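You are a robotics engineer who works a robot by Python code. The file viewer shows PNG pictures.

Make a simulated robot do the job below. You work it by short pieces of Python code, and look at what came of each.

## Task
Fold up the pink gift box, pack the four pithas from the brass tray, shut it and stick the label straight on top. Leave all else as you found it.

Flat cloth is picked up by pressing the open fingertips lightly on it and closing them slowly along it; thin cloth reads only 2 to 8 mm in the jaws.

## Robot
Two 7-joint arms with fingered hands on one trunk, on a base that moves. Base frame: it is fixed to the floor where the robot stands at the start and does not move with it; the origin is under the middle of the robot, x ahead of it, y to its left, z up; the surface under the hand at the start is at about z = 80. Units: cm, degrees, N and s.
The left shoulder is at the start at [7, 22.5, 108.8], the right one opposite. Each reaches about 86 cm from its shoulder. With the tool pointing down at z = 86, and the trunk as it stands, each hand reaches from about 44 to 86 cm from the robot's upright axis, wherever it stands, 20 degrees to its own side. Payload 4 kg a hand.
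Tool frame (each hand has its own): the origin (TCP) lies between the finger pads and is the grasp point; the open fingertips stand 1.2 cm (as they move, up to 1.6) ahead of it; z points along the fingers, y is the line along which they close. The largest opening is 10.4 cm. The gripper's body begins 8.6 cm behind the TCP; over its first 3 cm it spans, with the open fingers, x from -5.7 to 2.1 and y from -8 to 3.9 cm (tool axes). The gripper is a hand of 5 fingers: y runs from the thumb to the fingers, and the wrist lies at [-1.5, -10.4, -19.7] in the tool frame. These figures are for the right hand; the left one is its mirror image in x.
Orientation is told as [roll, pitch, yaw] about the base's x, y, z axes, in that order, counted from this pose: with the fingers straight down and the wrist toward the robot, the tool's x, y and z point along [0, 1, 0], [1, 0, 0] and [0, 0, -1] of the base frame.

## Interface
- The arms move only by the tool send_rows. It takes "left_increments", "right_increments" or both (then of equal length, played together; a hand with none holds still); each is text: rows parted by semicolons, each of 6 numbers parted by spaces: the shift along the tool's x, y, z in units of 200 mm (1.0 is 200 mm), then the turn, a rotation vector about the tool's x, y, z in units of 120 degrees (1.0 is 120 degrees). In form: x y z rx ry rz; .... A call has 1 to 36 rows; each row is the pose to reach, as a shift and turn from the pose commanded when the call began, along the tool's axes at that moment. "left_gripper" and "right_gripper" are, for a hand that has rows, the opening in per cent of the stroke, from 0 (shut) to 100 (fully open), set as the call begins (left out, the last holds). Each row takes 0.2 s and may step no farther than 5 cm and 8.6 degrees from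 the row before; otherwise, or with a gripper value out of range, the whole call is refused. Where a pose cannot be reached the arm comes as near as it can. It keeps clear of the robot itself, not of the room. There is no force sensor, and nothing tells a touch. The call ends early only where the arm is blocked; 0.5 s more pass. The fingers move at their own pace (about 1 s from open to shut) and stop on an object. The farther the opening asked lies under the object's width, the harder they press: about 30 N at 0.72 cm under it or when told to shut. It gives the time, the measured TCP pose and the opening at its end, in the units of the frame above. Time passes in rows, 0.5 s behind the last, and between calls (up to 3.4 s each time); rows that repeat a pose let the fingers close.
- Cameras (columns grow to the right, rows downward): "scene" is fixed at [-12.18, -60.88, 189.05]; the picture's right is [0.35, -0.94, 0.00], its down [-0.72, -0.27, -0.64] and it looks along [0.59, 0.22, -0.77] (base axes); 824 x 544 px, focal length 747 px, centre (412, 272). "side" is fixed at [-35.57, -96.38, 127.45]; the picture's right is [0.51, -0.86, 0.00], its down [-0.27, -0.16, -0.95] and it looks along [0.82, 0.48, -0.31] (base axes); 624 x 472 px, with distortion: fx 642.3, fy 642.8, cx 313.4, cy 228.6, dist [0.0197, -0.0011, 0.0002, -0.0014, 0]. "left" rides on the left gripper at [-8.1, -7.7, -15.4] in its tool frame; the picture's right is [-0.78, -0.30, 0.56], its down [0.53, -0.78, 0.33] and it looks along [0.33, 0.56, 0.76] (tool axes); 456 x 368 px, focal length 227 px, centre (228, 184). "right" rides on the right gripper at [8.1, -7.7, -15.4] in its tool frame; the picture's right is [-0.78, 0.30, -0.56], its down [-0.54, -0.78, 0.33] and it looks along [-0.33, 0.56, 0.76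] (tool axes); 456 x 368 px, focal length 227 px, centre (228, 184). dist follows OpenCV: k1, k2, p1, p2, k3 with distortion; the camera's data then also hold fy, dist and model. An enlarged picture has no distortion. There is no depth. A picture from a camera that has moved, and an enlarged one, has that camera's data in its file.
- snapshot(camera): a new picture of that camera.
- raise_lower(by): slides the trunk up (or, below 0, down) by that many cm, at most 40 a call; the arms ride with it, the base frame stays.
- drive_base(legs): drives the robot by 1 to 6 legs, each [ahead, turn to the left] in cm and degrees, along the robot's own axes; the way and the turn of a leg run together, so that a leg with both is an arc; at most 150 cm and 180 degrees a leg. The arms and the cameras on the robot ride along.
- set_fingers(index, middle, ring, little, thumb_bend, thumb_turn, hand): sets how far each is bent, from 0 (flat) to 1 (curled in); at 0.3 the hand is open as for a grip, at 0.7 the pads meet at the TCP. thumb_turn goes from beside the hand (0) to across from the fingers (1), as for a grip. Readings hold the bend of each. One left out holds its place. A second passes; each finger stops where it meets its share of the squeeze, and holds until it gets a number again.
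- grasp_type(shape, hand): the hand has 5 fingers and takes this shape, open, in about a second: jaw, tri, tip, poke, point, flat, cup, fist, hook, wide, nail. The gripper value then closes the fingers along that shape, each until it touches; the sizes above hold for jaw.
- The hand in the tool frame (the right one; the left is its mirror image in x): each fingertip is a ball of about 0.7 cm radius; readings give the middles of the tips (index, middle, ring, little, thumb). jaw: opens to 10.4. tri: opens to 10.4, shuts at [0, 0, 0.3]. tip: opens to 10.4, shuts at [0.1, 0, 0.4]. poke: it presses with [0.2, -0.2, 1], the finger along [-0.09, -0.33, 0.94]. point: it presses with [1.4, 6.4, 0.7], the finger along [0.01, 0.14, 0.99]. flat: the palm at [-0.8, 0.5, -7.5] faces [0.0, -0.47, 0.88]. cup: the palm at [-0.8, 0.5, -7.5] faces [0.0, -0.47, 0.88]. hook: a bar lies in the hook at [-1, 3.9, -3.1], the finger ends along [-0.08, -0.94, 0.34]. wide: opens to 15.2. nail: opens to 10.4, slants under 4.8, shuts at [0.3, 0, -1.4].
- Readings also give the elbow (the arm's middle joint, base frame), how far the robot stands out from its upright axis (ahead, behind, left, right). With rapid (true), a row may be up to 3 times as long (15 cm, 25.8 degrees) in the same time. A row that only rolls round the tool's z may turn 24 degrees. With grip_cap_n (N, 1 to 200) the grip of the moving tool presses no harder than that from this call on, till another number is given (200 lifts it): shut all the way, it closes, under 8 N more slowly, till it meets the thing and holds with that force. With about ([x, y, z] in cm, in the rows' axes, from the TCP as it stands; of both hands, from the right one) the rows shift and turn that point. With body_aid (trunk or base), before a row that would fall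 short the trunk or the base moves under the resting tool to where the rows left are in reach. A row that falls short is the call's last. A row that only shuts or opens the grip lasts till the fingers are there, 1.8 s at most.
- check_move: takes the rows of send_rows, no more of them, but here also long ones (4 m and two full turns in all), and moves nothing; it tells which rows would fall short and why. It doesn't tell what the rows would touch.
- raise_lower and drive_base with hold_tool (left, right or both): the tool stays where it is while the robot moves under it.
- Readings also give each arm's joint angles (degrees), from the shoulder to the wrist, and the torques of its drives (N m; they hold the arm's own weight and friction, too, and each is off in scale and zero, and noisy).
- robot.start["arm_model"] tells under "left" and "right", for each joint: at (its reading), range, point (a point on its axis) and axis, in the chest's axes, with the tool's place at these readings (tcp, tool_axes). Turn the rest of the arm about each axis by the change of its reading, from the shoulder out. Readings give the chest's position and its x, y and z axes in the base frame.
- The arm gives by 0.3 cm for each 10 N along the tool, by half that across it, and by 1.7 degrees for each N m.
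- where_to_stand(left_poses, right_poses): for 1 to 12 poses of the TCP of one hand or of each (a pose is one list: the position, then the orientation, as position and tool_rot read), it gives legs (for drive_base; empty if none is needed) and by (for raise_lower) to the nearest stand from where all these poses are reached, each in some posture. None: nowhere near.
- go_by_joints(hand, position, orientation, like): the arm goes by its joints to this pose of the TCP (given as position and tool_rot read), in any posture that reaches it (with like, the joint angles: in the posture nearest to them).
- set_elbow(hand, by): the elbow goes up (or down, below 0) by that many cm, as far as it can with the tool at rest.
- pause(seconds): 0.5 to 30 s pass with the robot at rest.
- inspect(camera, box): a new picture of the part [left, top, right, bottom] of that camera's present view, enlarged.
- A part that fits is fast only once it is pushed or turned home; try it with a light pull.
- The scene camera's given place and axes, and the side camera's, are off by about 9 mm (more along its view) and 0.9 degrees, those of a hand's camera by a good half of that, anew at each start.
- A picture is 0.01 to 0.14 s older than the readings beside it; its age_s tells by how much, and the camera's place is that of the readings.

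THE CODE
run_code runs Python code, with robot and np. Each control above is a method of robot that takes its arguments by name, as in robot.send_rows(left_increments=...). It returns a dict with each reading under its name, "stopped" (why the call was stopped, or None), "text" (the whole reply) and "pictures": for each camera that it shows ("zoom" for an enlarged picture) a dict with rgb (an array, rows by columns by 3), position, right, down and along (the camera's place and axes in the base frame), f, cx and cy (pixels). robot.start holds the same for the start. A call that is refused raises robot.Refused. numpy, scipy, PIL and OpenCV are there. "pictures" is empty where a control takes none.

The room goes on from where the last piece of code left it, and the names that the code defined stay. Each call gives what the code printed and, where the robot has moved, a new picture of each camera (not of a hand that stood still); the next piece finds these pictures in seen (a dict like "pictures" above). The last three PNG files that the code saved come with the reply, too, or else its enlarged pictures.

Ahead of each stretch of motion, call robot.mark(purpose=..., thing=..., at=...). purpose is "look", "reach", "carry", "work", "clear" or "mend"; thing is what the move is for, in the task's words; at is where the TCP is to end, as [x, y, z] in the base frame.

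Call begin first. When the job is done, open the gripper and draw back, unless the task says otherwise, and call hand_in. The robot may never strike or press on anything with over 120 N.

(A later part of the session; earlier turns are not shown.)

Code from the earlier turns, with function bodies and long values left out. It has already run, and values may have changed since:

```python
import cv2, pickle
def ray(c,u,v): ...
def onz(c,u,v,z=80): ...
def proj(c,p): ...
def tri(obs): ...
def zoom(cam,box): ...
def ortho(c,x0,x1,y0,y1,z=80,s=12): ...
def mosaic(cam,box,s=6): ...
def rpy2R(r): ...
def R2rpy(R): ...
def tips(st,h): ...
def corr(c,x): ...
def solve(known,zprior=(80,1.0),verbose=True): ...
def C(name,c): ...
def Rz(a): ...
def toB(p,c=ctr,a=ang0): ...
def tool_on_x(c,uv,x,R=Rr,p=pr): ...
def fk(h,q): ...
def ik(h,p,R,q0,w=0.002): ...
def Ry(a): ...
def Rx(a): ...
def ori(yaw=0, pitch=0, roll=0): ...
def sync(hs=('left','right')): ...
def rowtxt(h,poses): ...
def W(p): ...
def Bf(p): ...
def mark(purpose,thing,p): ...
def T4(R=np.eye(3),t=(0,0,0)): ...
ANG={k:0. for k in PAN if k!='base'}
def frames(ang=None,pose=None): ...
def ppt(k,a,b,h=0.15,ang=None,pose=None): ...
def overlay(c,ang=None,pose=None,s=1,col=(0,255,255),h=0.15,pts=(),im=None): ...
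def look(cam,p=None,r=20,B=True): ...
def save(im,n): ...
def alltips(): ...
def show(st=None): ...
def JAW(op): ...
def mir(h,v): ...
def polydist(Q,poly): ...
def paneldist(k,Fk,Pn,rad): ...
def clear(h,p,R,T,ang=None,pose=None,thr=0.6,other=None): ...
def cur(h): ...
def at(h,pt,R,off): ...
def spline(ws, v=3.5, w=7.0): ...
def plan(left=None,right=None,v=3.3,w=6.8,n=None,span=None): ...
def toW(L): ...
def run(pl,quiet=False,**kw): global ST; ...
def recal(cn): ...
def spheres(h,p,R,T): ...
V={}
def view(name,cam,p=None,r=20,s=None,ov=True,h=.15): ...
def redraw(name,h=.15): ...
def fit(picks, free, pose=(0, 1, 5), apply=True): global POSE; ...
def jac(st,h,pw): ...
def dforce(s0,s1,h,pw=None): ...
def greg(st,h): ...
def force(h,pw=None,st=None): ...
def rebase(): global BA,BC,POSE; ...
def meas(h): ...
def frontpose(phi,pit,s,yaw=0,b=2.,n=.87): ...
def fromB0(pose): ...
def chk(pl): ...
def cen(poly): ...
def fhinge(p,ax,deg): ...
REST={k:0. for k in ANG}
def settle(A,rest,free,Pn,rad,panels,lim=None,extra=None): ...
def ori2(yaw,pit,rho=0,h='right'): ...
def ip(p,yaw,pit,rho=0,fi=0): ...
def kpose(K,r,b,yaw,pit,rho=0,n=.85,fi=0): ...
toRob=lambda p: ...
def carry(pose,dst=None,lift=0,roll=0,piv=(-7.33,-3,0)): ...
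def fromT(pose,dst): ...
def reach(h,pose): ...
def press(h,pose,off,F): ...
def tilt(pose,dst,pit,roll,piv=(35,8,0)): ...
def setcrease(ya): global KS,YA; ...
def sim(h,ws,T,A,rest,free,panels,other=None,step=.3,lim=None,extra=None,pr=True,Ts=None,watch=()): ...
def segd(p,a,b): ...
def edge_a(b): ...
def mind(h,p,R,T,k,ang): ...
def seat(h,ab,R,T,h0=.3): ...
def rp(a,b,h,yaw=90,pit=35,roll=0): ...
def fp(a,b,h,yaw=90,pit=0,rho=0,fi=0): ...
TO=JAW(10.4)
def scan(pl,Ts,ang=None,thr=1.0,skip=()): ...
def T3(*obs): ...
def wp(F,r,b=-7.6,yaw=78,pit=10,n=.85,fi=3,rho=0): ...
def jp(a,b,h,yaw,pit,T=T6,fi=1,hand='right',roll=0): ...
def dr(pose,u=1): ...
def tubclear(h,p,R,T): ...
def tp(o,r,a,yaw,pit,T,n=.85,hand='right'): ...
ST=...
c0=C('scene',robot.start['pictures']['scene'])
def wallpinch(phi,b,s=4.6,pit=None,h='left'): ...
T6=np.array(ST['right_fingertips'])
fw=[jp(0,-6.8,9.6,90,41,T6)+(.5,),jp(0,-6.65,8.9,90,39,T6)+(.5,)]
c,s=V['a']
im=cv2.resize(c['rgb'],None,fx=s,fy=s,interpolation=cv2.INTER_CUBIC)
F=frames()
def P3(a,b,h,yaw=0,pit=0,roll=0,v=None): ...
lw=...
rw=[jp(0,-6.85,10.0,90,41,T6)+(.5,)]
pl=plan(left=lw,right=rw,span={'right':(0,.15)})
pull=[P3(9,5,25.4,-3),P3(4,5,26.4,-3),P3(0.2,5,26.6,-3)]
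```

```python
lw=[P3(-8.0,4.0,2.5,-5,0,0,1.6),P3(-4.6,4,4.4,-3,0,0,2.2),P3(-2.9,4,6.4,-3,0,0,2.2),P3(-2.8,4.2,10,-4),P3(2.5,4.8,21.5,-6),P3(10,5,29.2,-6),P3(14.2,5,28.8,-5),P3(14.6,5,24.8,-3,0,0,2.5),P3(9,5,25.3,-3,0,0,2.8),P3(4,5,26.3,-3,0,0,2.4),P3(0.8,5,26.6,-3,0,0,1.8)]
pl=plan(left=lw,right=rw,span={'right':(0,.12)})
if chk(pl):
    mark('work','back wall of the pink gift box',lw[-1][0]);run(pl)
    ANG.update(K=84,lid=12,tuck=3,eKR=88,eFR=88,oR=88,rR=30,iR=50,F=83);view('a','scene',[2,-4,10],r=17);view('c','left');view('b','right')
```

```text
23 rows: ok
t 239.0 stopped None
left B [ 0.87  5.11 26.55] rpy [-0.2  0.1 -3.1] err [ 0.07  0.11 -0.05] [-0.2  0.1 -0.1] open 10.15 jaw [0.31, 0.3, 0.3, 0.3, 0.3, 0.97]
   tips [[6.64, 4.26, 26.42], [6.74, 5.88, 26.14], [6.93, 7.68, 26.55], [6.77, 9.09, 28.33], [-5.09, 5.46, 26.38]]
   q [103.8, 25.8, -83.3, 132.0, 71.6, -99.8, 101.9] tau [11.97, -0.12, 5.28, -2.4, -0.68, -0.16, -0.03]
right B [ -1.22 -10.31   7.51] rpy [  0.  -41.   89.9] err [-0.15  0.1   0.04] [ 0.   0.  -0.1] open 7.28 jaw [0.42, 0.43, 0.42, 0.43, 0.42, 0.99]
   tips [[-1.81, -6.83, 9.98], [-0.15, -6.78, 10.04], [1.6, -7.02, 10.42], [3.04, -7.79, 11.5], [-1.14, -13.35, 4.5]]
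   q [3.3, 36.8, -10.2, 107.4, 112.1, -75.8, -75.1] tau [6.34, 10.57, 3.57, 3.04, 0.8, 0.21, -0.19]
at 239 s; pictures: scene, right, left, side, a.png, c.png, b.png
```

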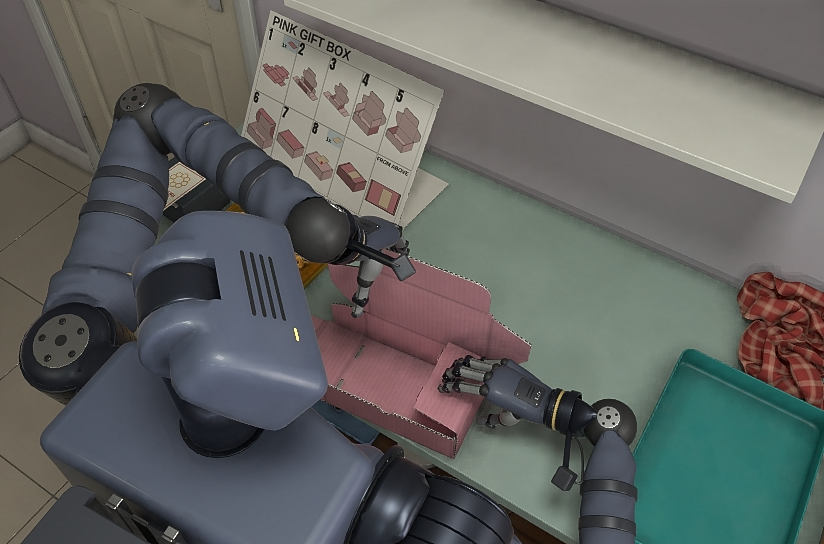

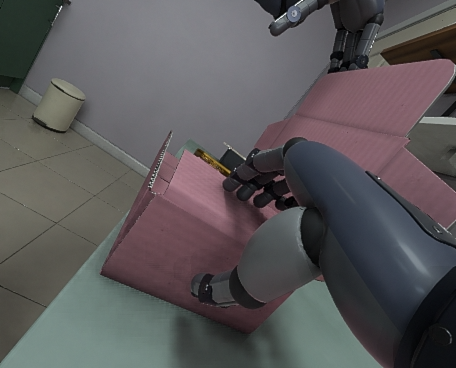

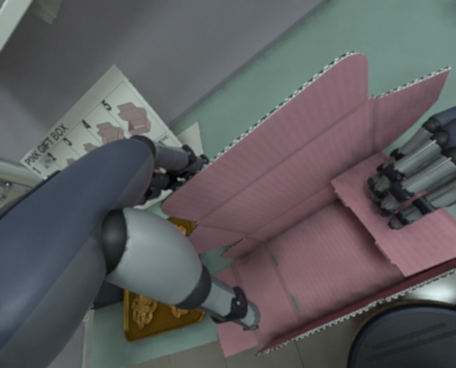

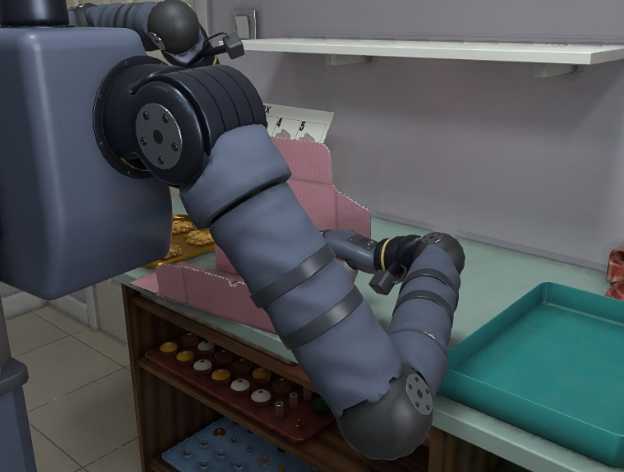

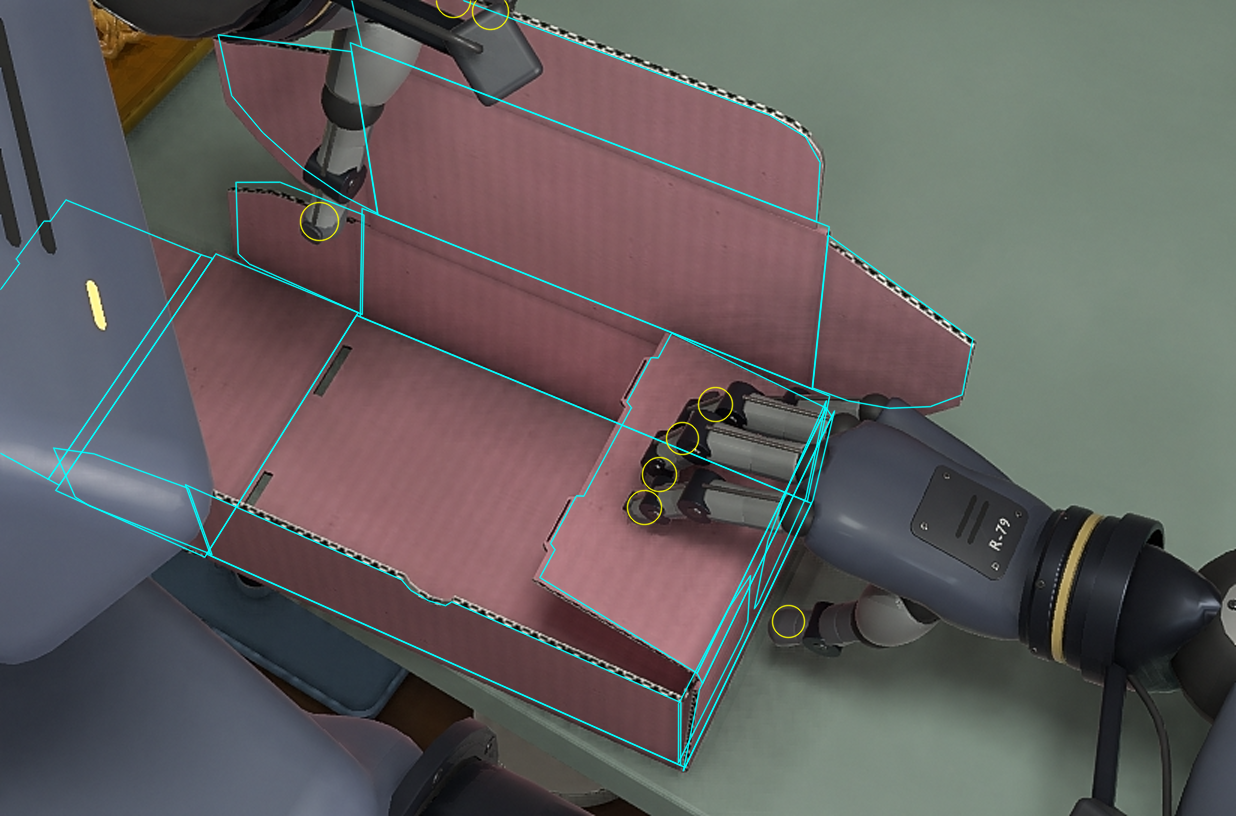

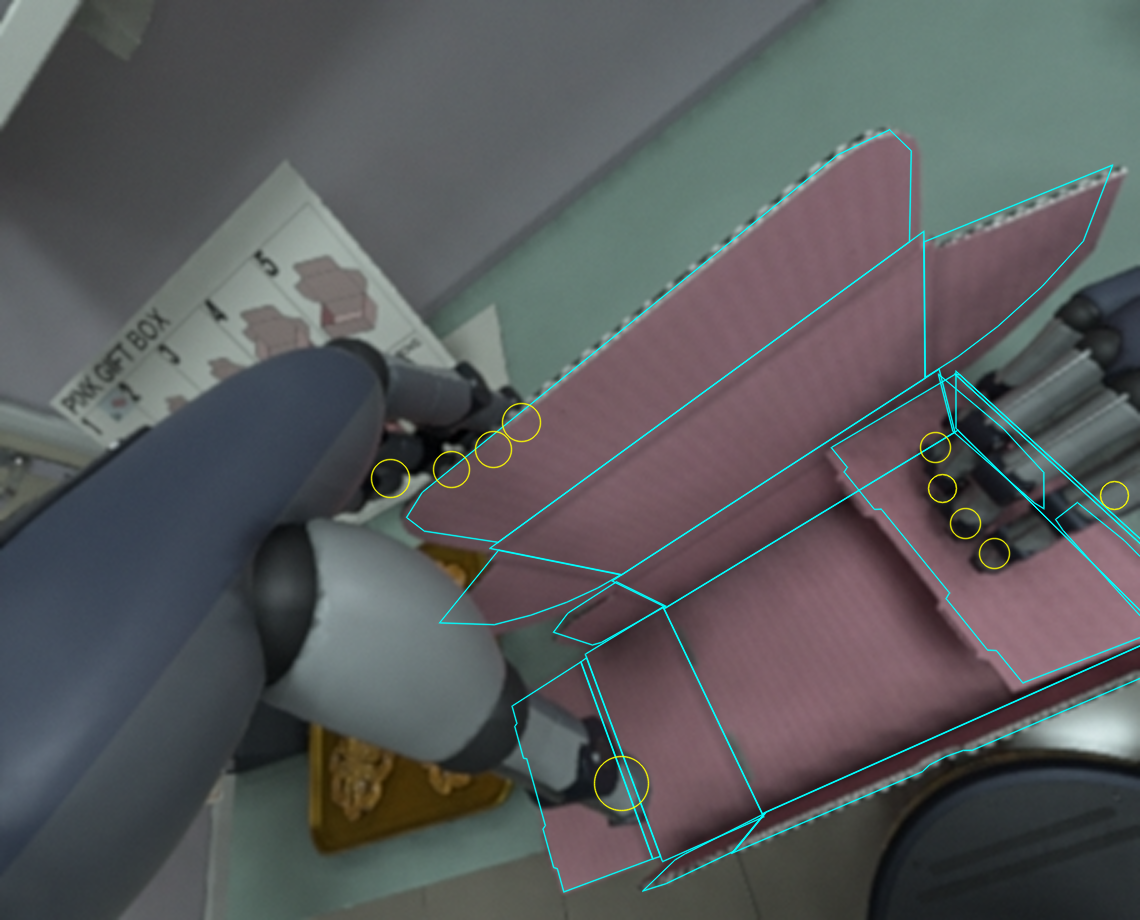

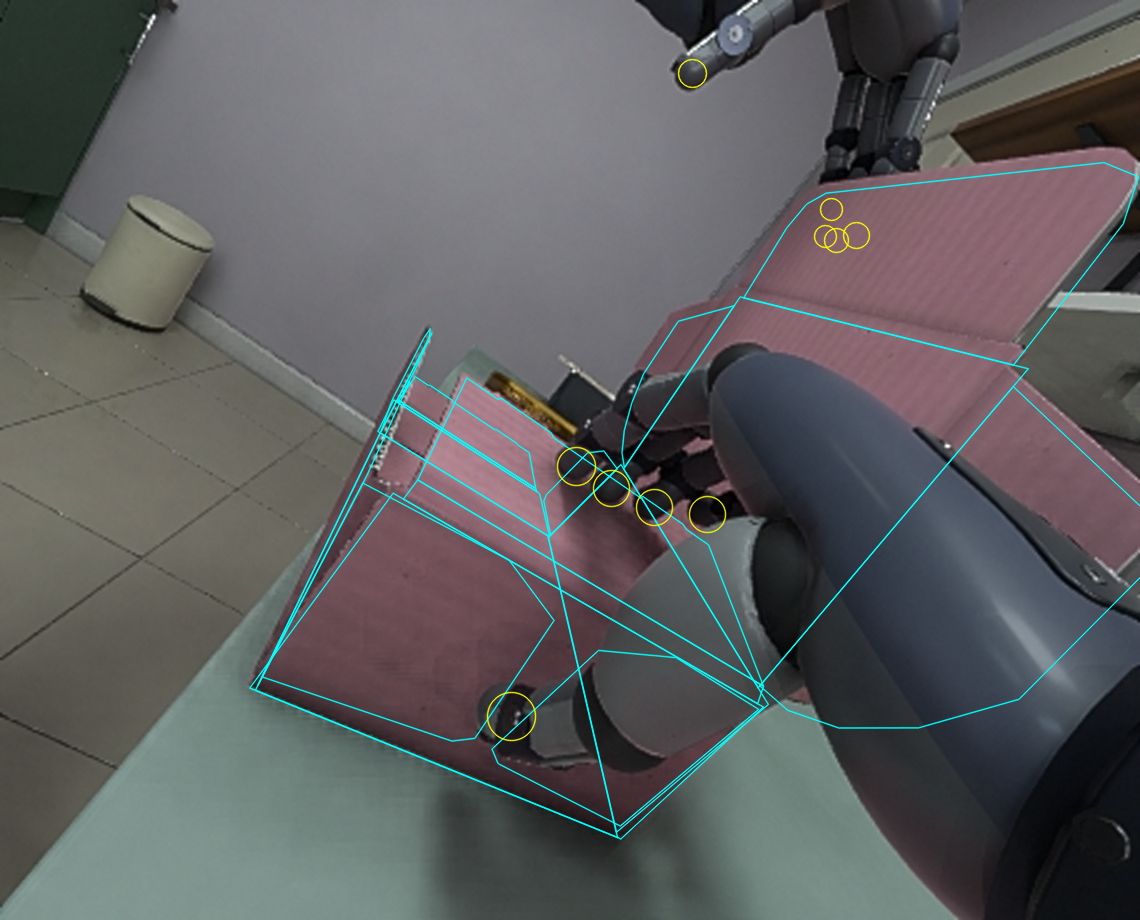

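```python
fit([('a','iR',(6.5,-27.03,0),(667,334)),('a','iR',(-6.5,-27.03,0),(535,578)),('c','iR',(-6.5,-27.03,0),(1016,690)),('a','oR',(-7.2,-11.5,.15),(684,768)),('a','F',(-14.57,-11.3,.15),(683,698)),('a','F',(-14.57,1.15,.15),(403,576)),('a','oR',(-7.2,-19.17,.15),(693,688)),('a','lid',(28.45,-10.5),(826,231)),('a','eKL',(12.72,17.97,.15),(229,188)),('a','eKL',(14.3,11.2,.15),(356,221)),('a','base',(5.25,10.9),(346,348)),('a','base',(-2.3,10.9),(268,473)),('a','wR',(25.43,-17,.15),(972,345))],['oR','rR','iR','F','K','lid','wR','eKL'])
view('a','scene',[-6.5,-11,7.5],r=3,ov=False);view('b','left',[6.5,-11,7.5],r=5,ov=False);view('c','right',[-7,-11,7],r=3,ov=False)
```

```text
pose [-0.04  0.05  0.    0.    0.    0.18] {'oR': 89.7, 'rR': 21.1, 'iR': 60.4, 'F': 84.6, 'K': 87.3, 'lid': 7.5, 'wR': 7.0, 'eKL': -1.5} res [0.08 0.03 0.15 0.12 0.03 0.01 0.05 0.05 0.03 0.08 0.09 0.09 0.16]
at 239 s; pictures: a.png, b.png, c.png
```

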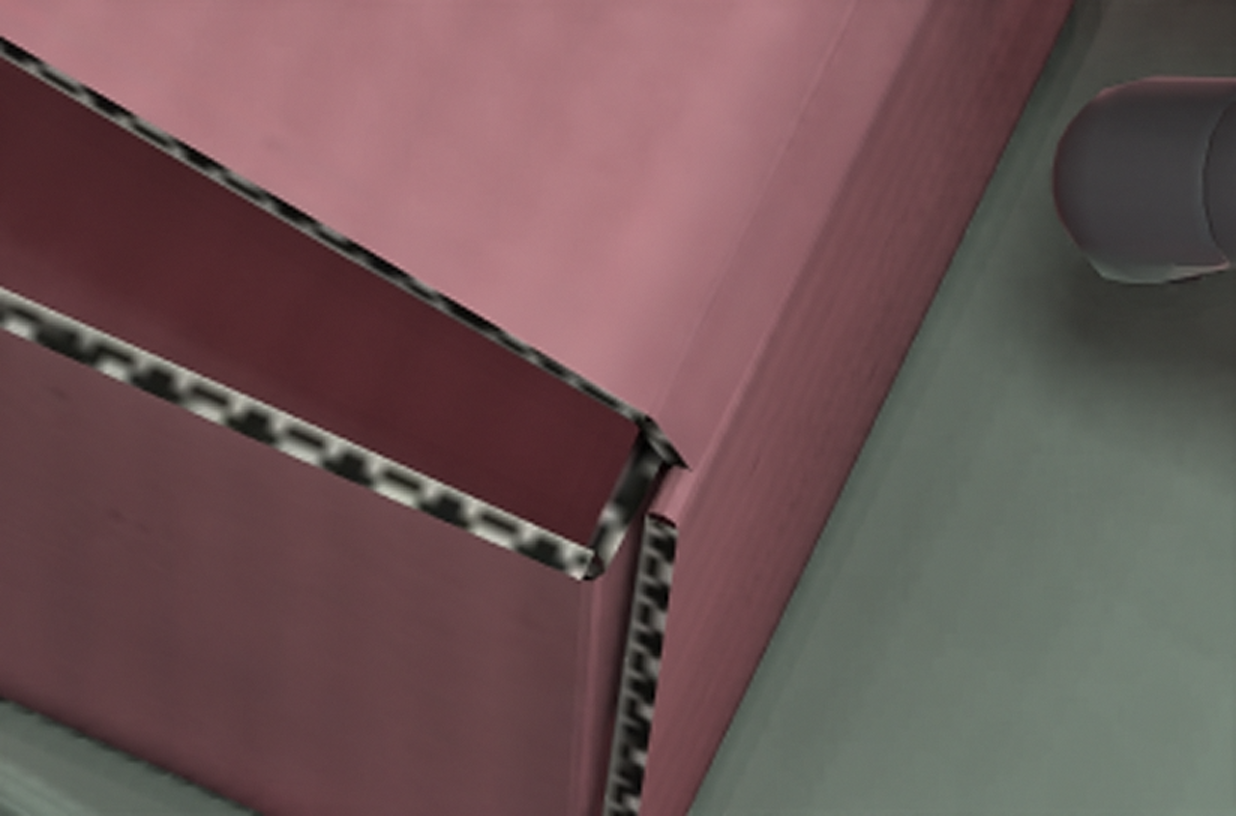

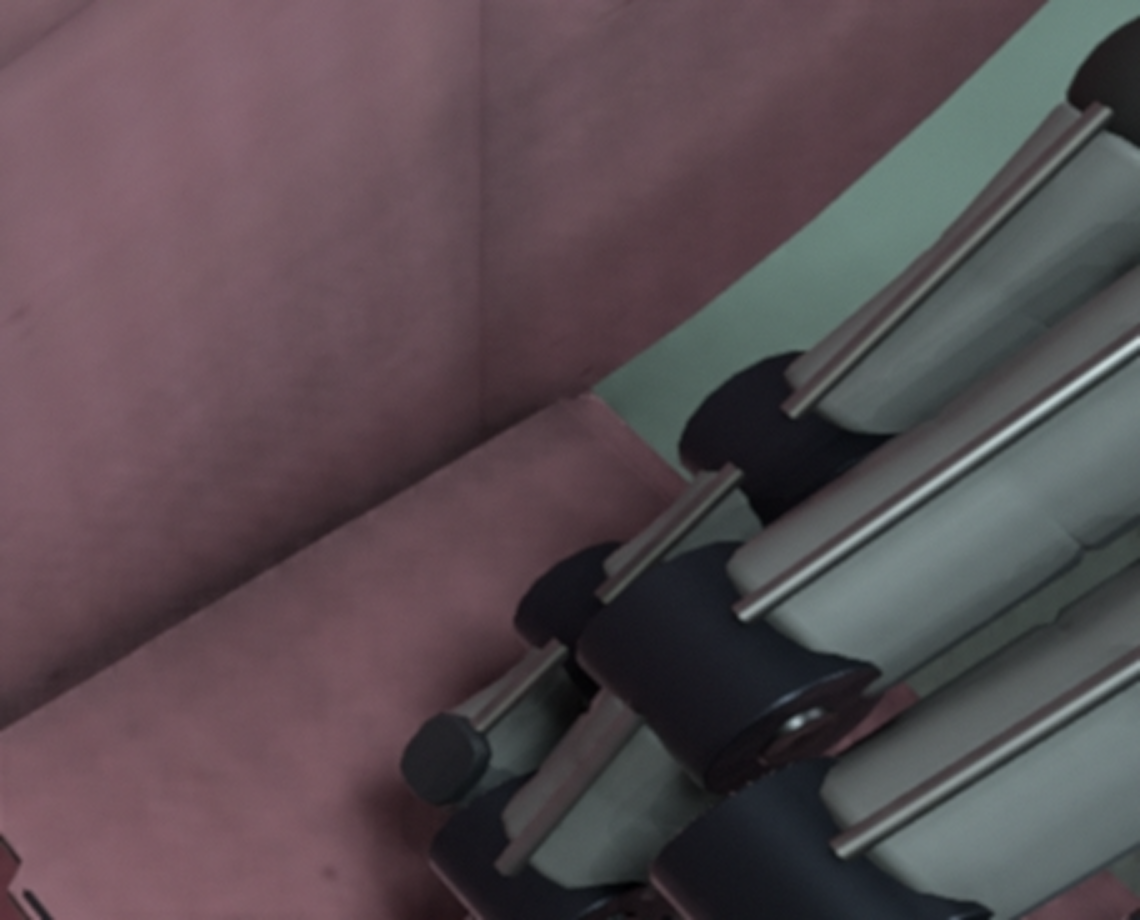

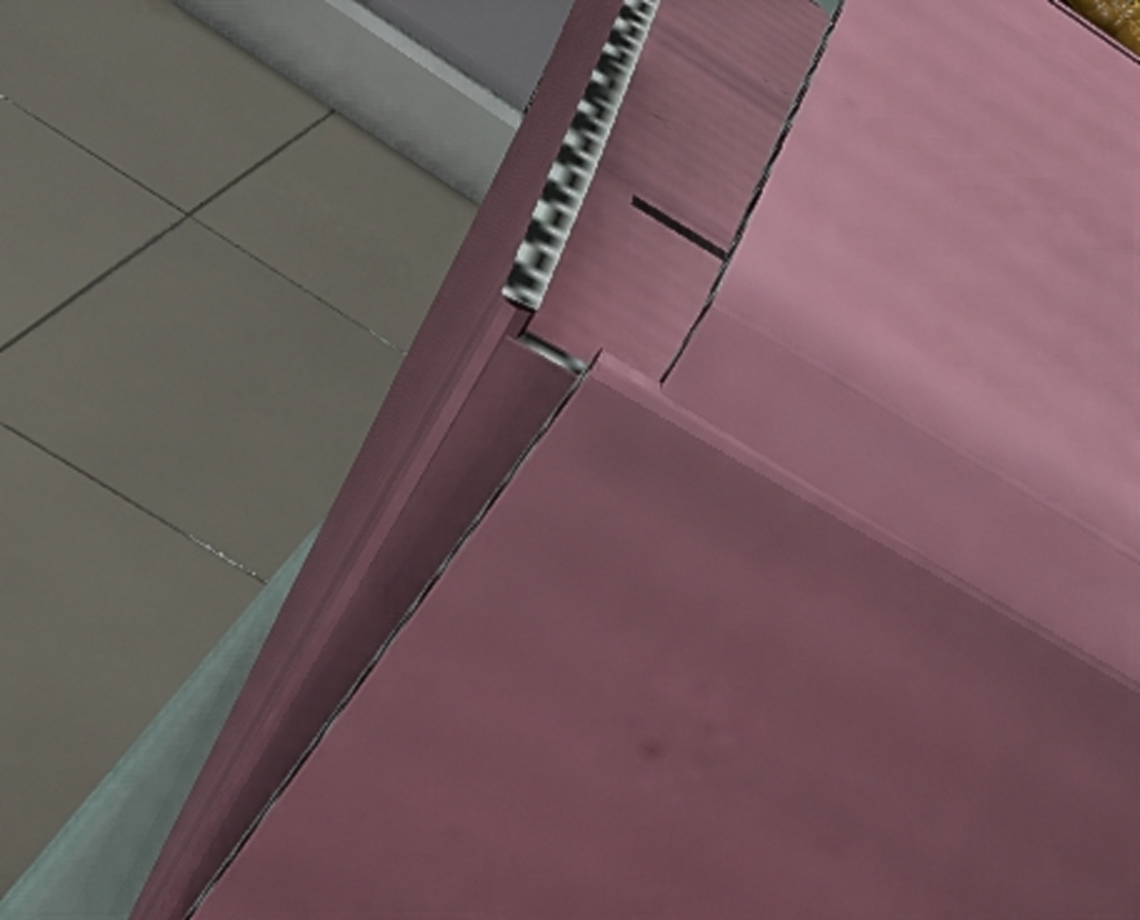

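```python
def JW(op):
    # measured jaw shape, by opening
    A_=np.array([[.6,.7,.4],[-1.1,.7,.4],[-2.7,.8,0],[-4.2,1,-1.2],[0,-.8,.3]]);t=op/7.3
    J=A_+(T6-A_)*t;J[:,2]+=4*t*(1-t)*.17;return J
def rollpose(th,s,hth,hand='right',a=-1,bth=12.38):
    t=np.radians(th);hi=np.array([-11.15+.25*(th-180)/90,8.25-.3*(th-180)/90]);f=hi+s*np.array([-np.cos(t),np.sin(t)])+.85*np.array([-np.sin(t),-np.cos(t)])
    d=f-[-bth,hth];op=np.hypot(*d)-1.42;pit=np.degrees(np.arctan2(d[1],d[0]));sg=1 if hand=='right' else -1
    return at(hand,[a,-sg*bth,hth],ori(sg*90,pit),JW(op)[4]),op,pit
for th,s,ht in((190,4.5,3.9),(205,4.6,3.5),(235,4.7,3.3),(255,4.7,3.2),(270,4.7,3.2)): w,op,pit=rollpose(th,s,ht);print(th,round(op,2),round(pit,1),w[0].round(2))
w,op,pit=rollpose(205,4.6,3.5);pl=plan(right=[w+(.7,)])
if chk(pl):
    mark('work','right inner wall of the pink gift box',w[0]);run(pl,right_gripper=round(op/10.4*100),grip_cap_n=14)
    ANG.update(oR=89,rR=42,iR=74);view('a','scene',[0,-8,5],r=11);view('c','left',[0,-8,5],r=12);view('b','right')
```

```text
190 5.87 36.8 [-1.07 -9.73  6.37]
205 5.37 30.9 [-1.07 -9.71  5.59]
235 3.56 16.4 [ -1.04 -10.12   4.45]
255 2.09 7.9 [ -1.03 -10.66   3.87]
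270 0.91 1.2 [ -1.01 -11.15   3.6 ]
4 rows: ok
t 240.2 stopped None
left B [ 0.87  5.11 26.55] rpy [-0.2  0.1 -3.1] err [ 0.07  0.11 -0.05] [-0.2  0.1 -0.1] open 10.05 jaw [0.35, 0.3, 0.3, 0.3, 0.3, 0.97]
   tips [[6.24, 4.26, 26.16], [6.74, 5.88, 26.14], [6.93, 7.68, 26.55], [6.77, 9.09, 28.33], [-5.09, 5.46, 26.38]]
   q [103.8, 25.8, -83.3, 132.0, 71.6, -99.8, 101.9] tau [11.94, -0.68, 5.27, -2.34, -0.65, -0.14, -0.09]
right B [-1.12 -9.64  5.73] rpy [  0.1 -30.8  89.8] err [-0.05  0.07  0.15] [-0.1  0.1 -0.1] open 6.24 jaw [0.43, 0.44, 0.47, 0.47, 0.48, 1.0]
   tips [[-1.78, -5.9, 7.53], [0.03, -5.91, 7.52], [1.72, -6.31, 7.61], [3.09, -7.04, 8.78], [-1.11, -12.43, 3.7]]
   q [6.4, 38.7, -15.4, 110.8, 102.2, -73.6, -68.4] tau [7.21, 10.22, 3.21, 2.77, 0.64, 0.29, -0.08]
at 241 s; pictures: scene, right, side, a.png, c.png, b.png
```

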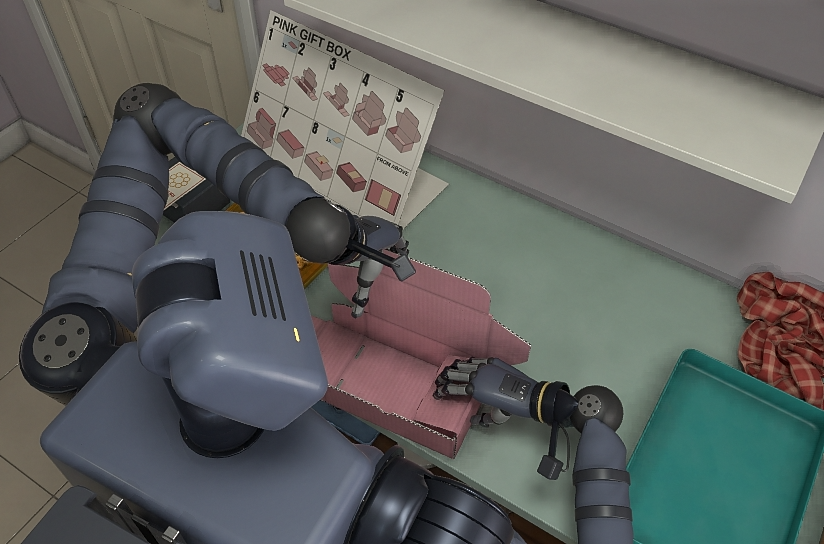

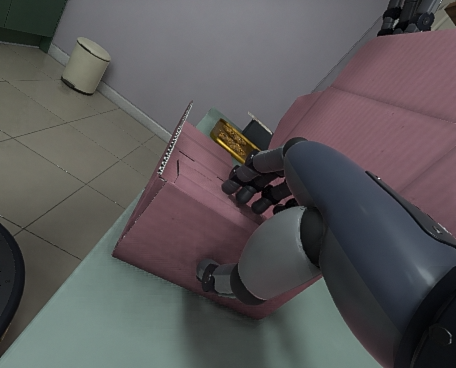

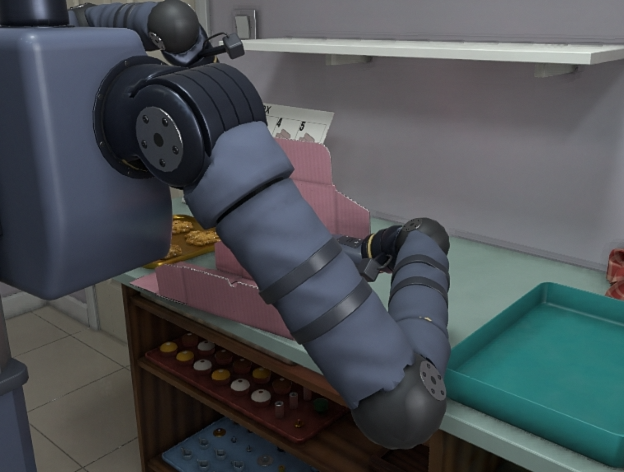

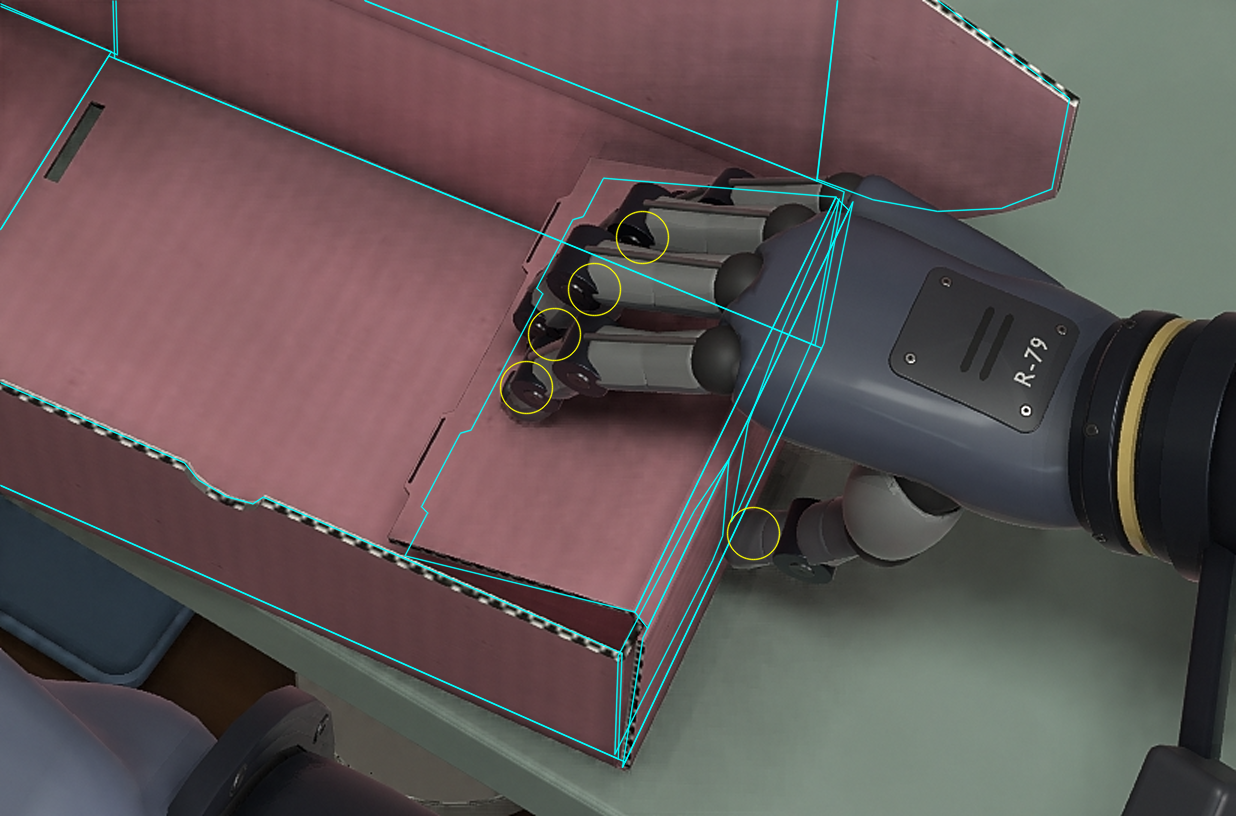

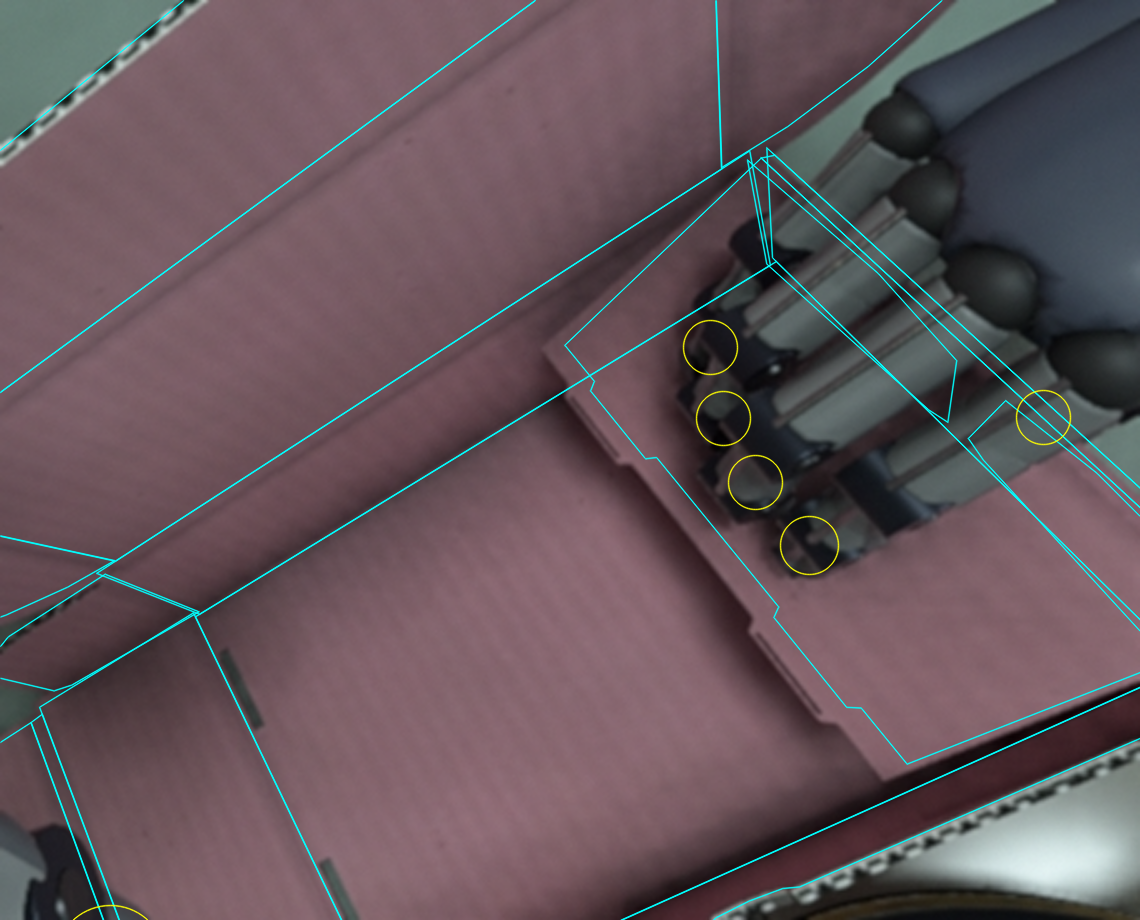

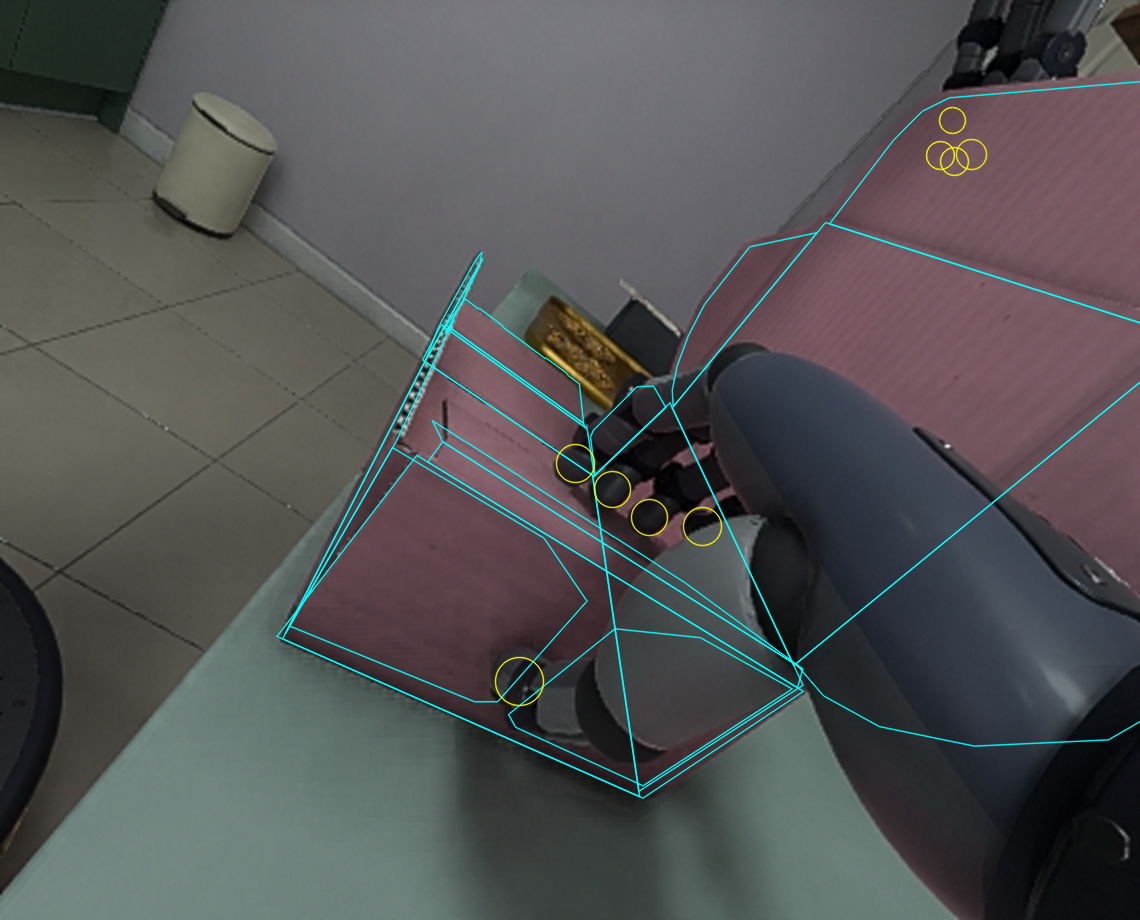

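```python
w1,op1,_=rollpose(218,4.9,3.4);w,op,pit=rollpose(235,4.9,3.2);pl=plan(right=[w1+(.45,),w+(.45,)]);print(op,pit)
if chk(pl):
    mark('work','right inner wall of the pink gift box',w[0]);run(pl,right_gripper=28,grip_cap_n=14)
    ANG.update(oR=89,rR=60,iR=86);view('a','scene',[0,-8,5],r=11);view('c','left',[0,-8,5],r=12);view('b','right')
```

```text
3.6499681500571652 15.329687164553818
5 rows: ok
t 242.1 stopped None
left B [ 0.85  5.1  26.56] rpy [-0.2  0.1 -3.1] err [ 0.05  0.1  -0.04] [-0.2  0.1 -0.1] open 10.14 jaw [0.31, 0.3, 0.3, 0.3, 0.3, 0.97]
   tips [[6.79, 4.2, 26.24], [6.72, 5.87, 26.15], [6.91, 7.67, 26.56], [6.75, 9.08, 28.34], [-5.11, 5.44, 26.39]]
   q [103.8, 25.8, -83.3, 132.0, 71.6, -99.8, 101.9] tau [12.3, -0.5, 5.11, -2.22, -0.65, -0.17, -0.06]
right B [ -1.33 -10.03   4.55] rpy [ -0.  -15.3  89.9] err [-0.28  0.02  0.24] [-0.   0.  -0.1] open 4.3 jaw [0.51, 0.52, 0.5, 0.55, 0.56, 1.0]
   tips [[-2.01, -6.9, 5.03], [-0.17, -6.97, 5.04], [1.44, -6.83, 5.47], [3.02, -7.47, 6.54], [-1.3, -12.42, 3.57]]
   q [13.0, 41.3, -23.1, 116.0, 87.9, -75.3, -55.4] tau [6.82, 7.98, 3.74, 2.28, 0.59, 0.65, -0.22]
at 244 s; pictures: scene, right, side, a.png, c.png, b.png
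```

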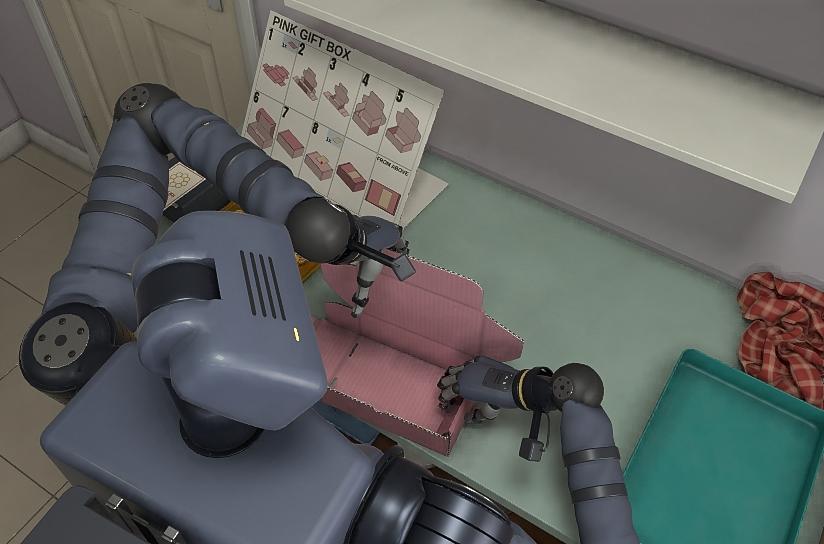

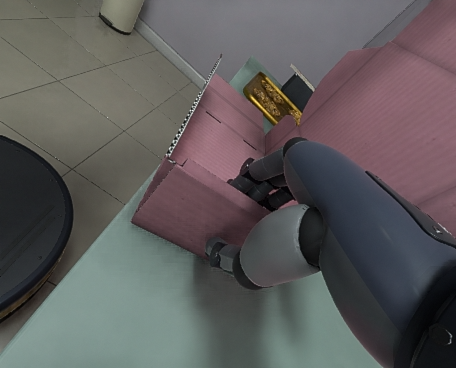

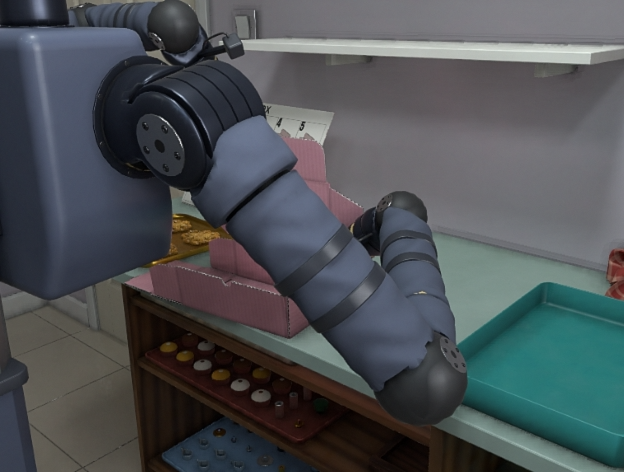

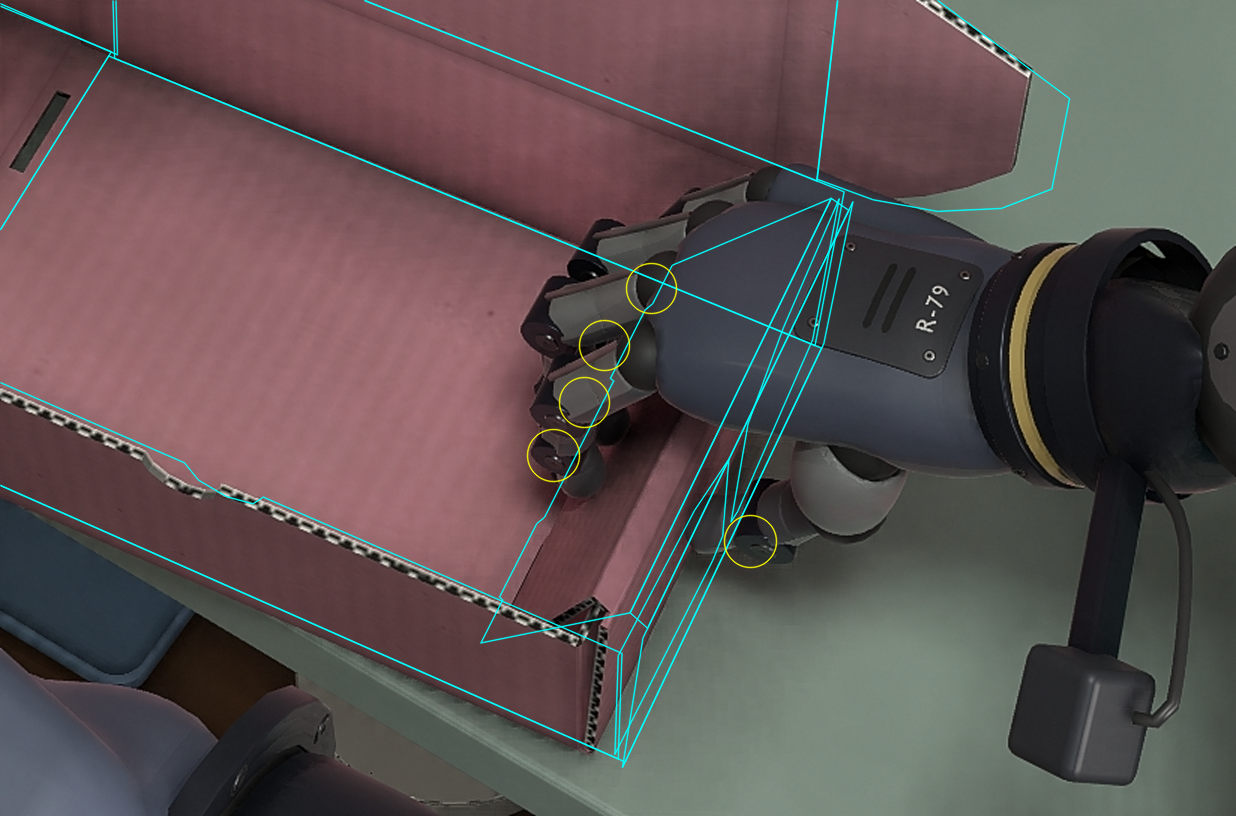

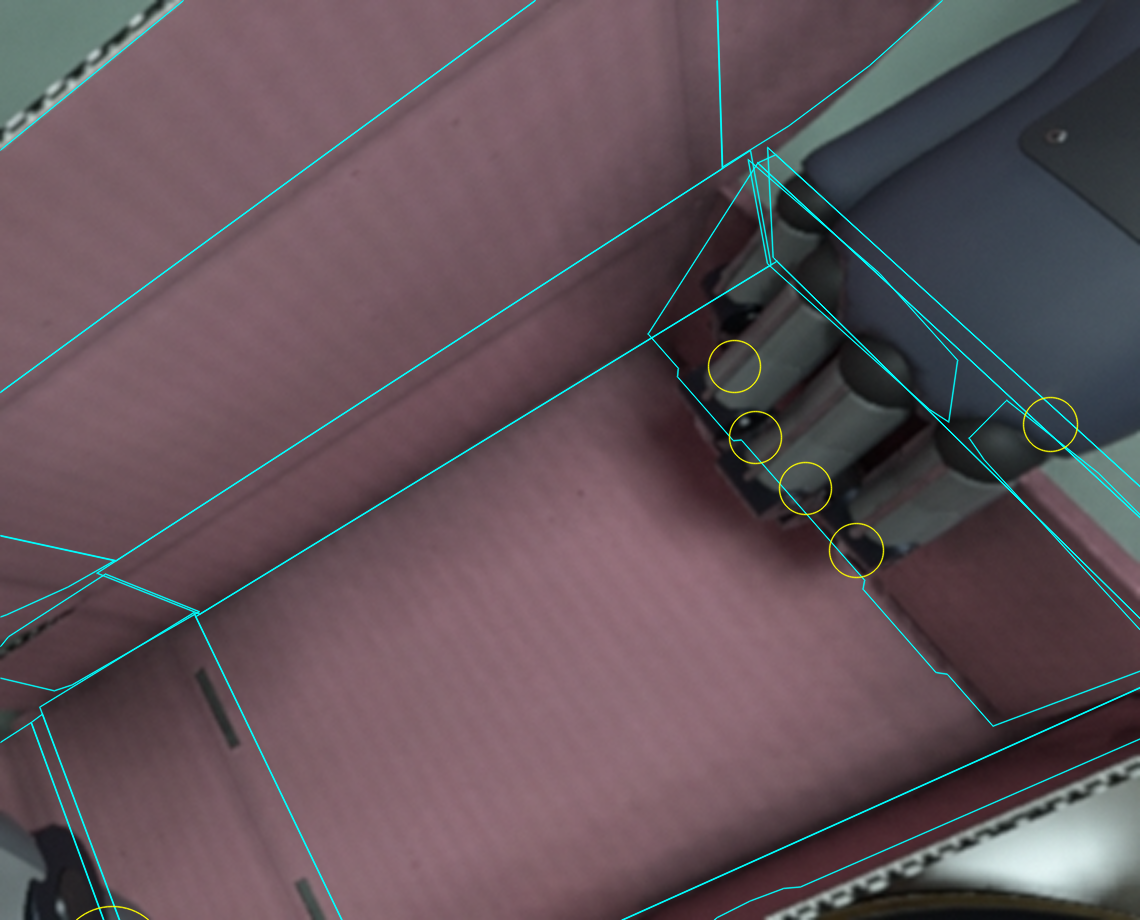

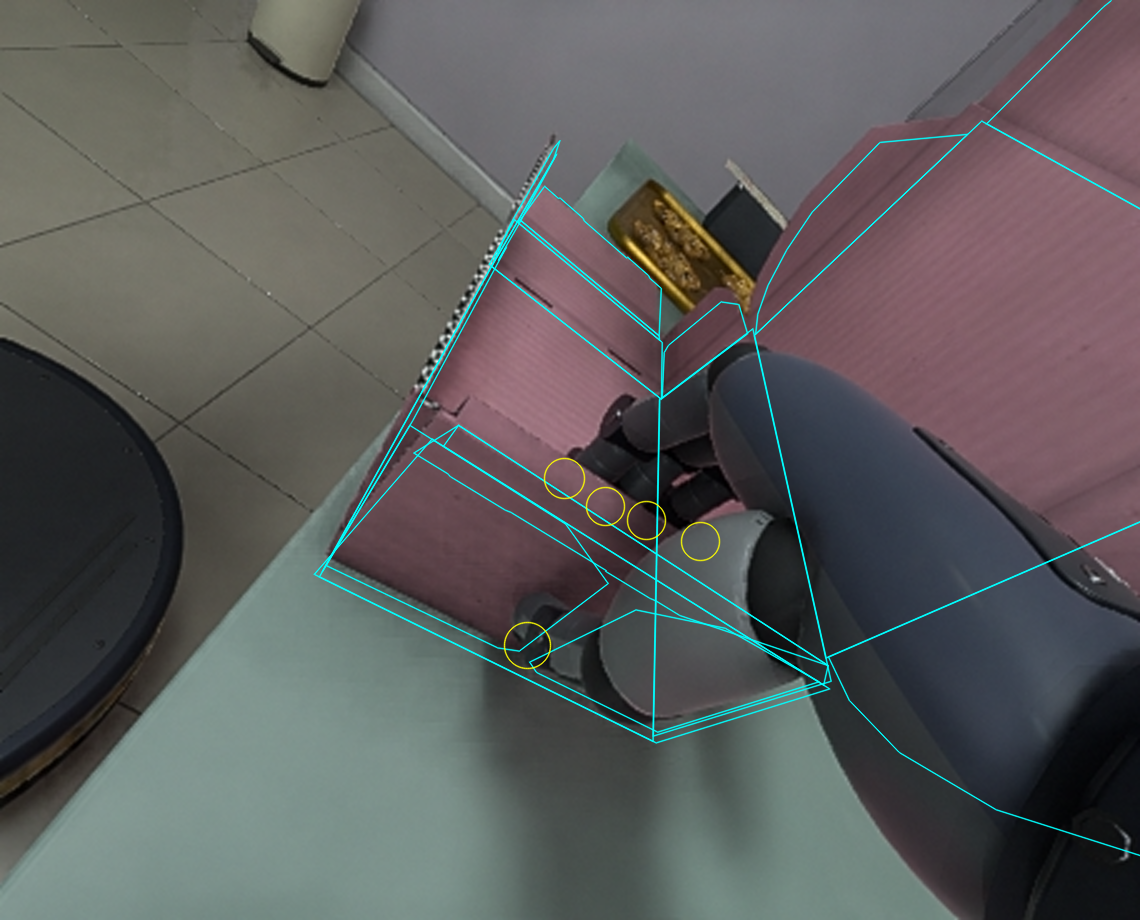

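```python
ST=robot.pause(seconds=0.5);show()
POSE=np.array([-.3,.9,0,0,0,.5])
fit([('a','base',(5.25,10.9),(63,94)),('a','base',(2.3,10.9),(17,169)),('a','oR',(-7.2,-11.5,.15),(589,752)),('a','F',(-14.57,-11.3,.15),(580,641)),('a','F',(-14.57,1.15,.15),(146,454)),('a','oR',(-7.2,-19.17,.15),(603,630)),('a','rR',(-6.85,-19.78,0),(594,597)),('a','iR',(-4.95,-27.3,0),(516,596)),('c','iR',(-6.5,-27.03,0),(1010,722)),('a','wR',(25.43,-17,.15),(1030,74))],['oR','rR','iR','F','K'])
c1=mosaic('scene',[225,180,365,310],5);c1=C('scene',c1);im=ortho(c1,44,80,-24,12,z=81.0,s=22);im0=ortho(c0,44,80,-24,12,z=81.0,s=22)
save(np.hstack([im0,im]),'b');view('a','scene',[0,-8,5],r=11);view('c','right',[0,24,1],r=9,ov=False)
```

```text
t 244.3 stopped None
left B [ 0.87  5.12 26.55] rpy [-0.2  0.1 -3.1] err [ 0.07  0.12 -0.05] [-0.2  0.1 -0.1] open 10.11 jaw [0.31, 0.3, 0.3, 0.3, 0.3, 0.97]
   tips [[6.71, 4.13, 26.36], [6.74, 5.89, 26.14], [6.93, 7.69, 26.55], [6.77, 9.1, 28.33], [-5.09, 5.47, 26.38]]
   q [103.8, 25.8, -83.3, 132.0, 71.6, -99.8, 101.8] tau [12.13, -0.68, 5.05, -2.14, -0.67, -0.2, -0.06]
right B [-1.33 -9.93  4.35] rpy [  0.1 -15.4  89.9] err [-0.29  0.12  0.04] [ 0.1  0.1 -0. ] open 2.4 jaw [0.6, 0.6, 0.56, 0.63, 0.63, 1.0]
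   tips [[-1.95, -7.83, 4.62], [-0.23, -7.92, 4.49], [1.45, -7.41, 5.01], [2.93, -8.5, 5.96], [-1.36, -11.53, 3.58]]
   q [13.0, 41.2, -23.2, 116.0, 87.8, -75.3, -55.6] tau [8.16, 9.37, 4.27, 2.42, 0.57, 0.66, -0.14]
pose [-0.11  1.14  0.    0.    0.    0.36] {'oR': 89.1, 'rR': 45.6, 'iR': 114.2, 'F': 83.7, 'K': 86.4} res [0.03 0.04 0.09 0.04 0.04 0.2  0.11 0.56 0.05 0.03]
at 244 s; pictures: scene, side, b.png, a.png, c.png
```

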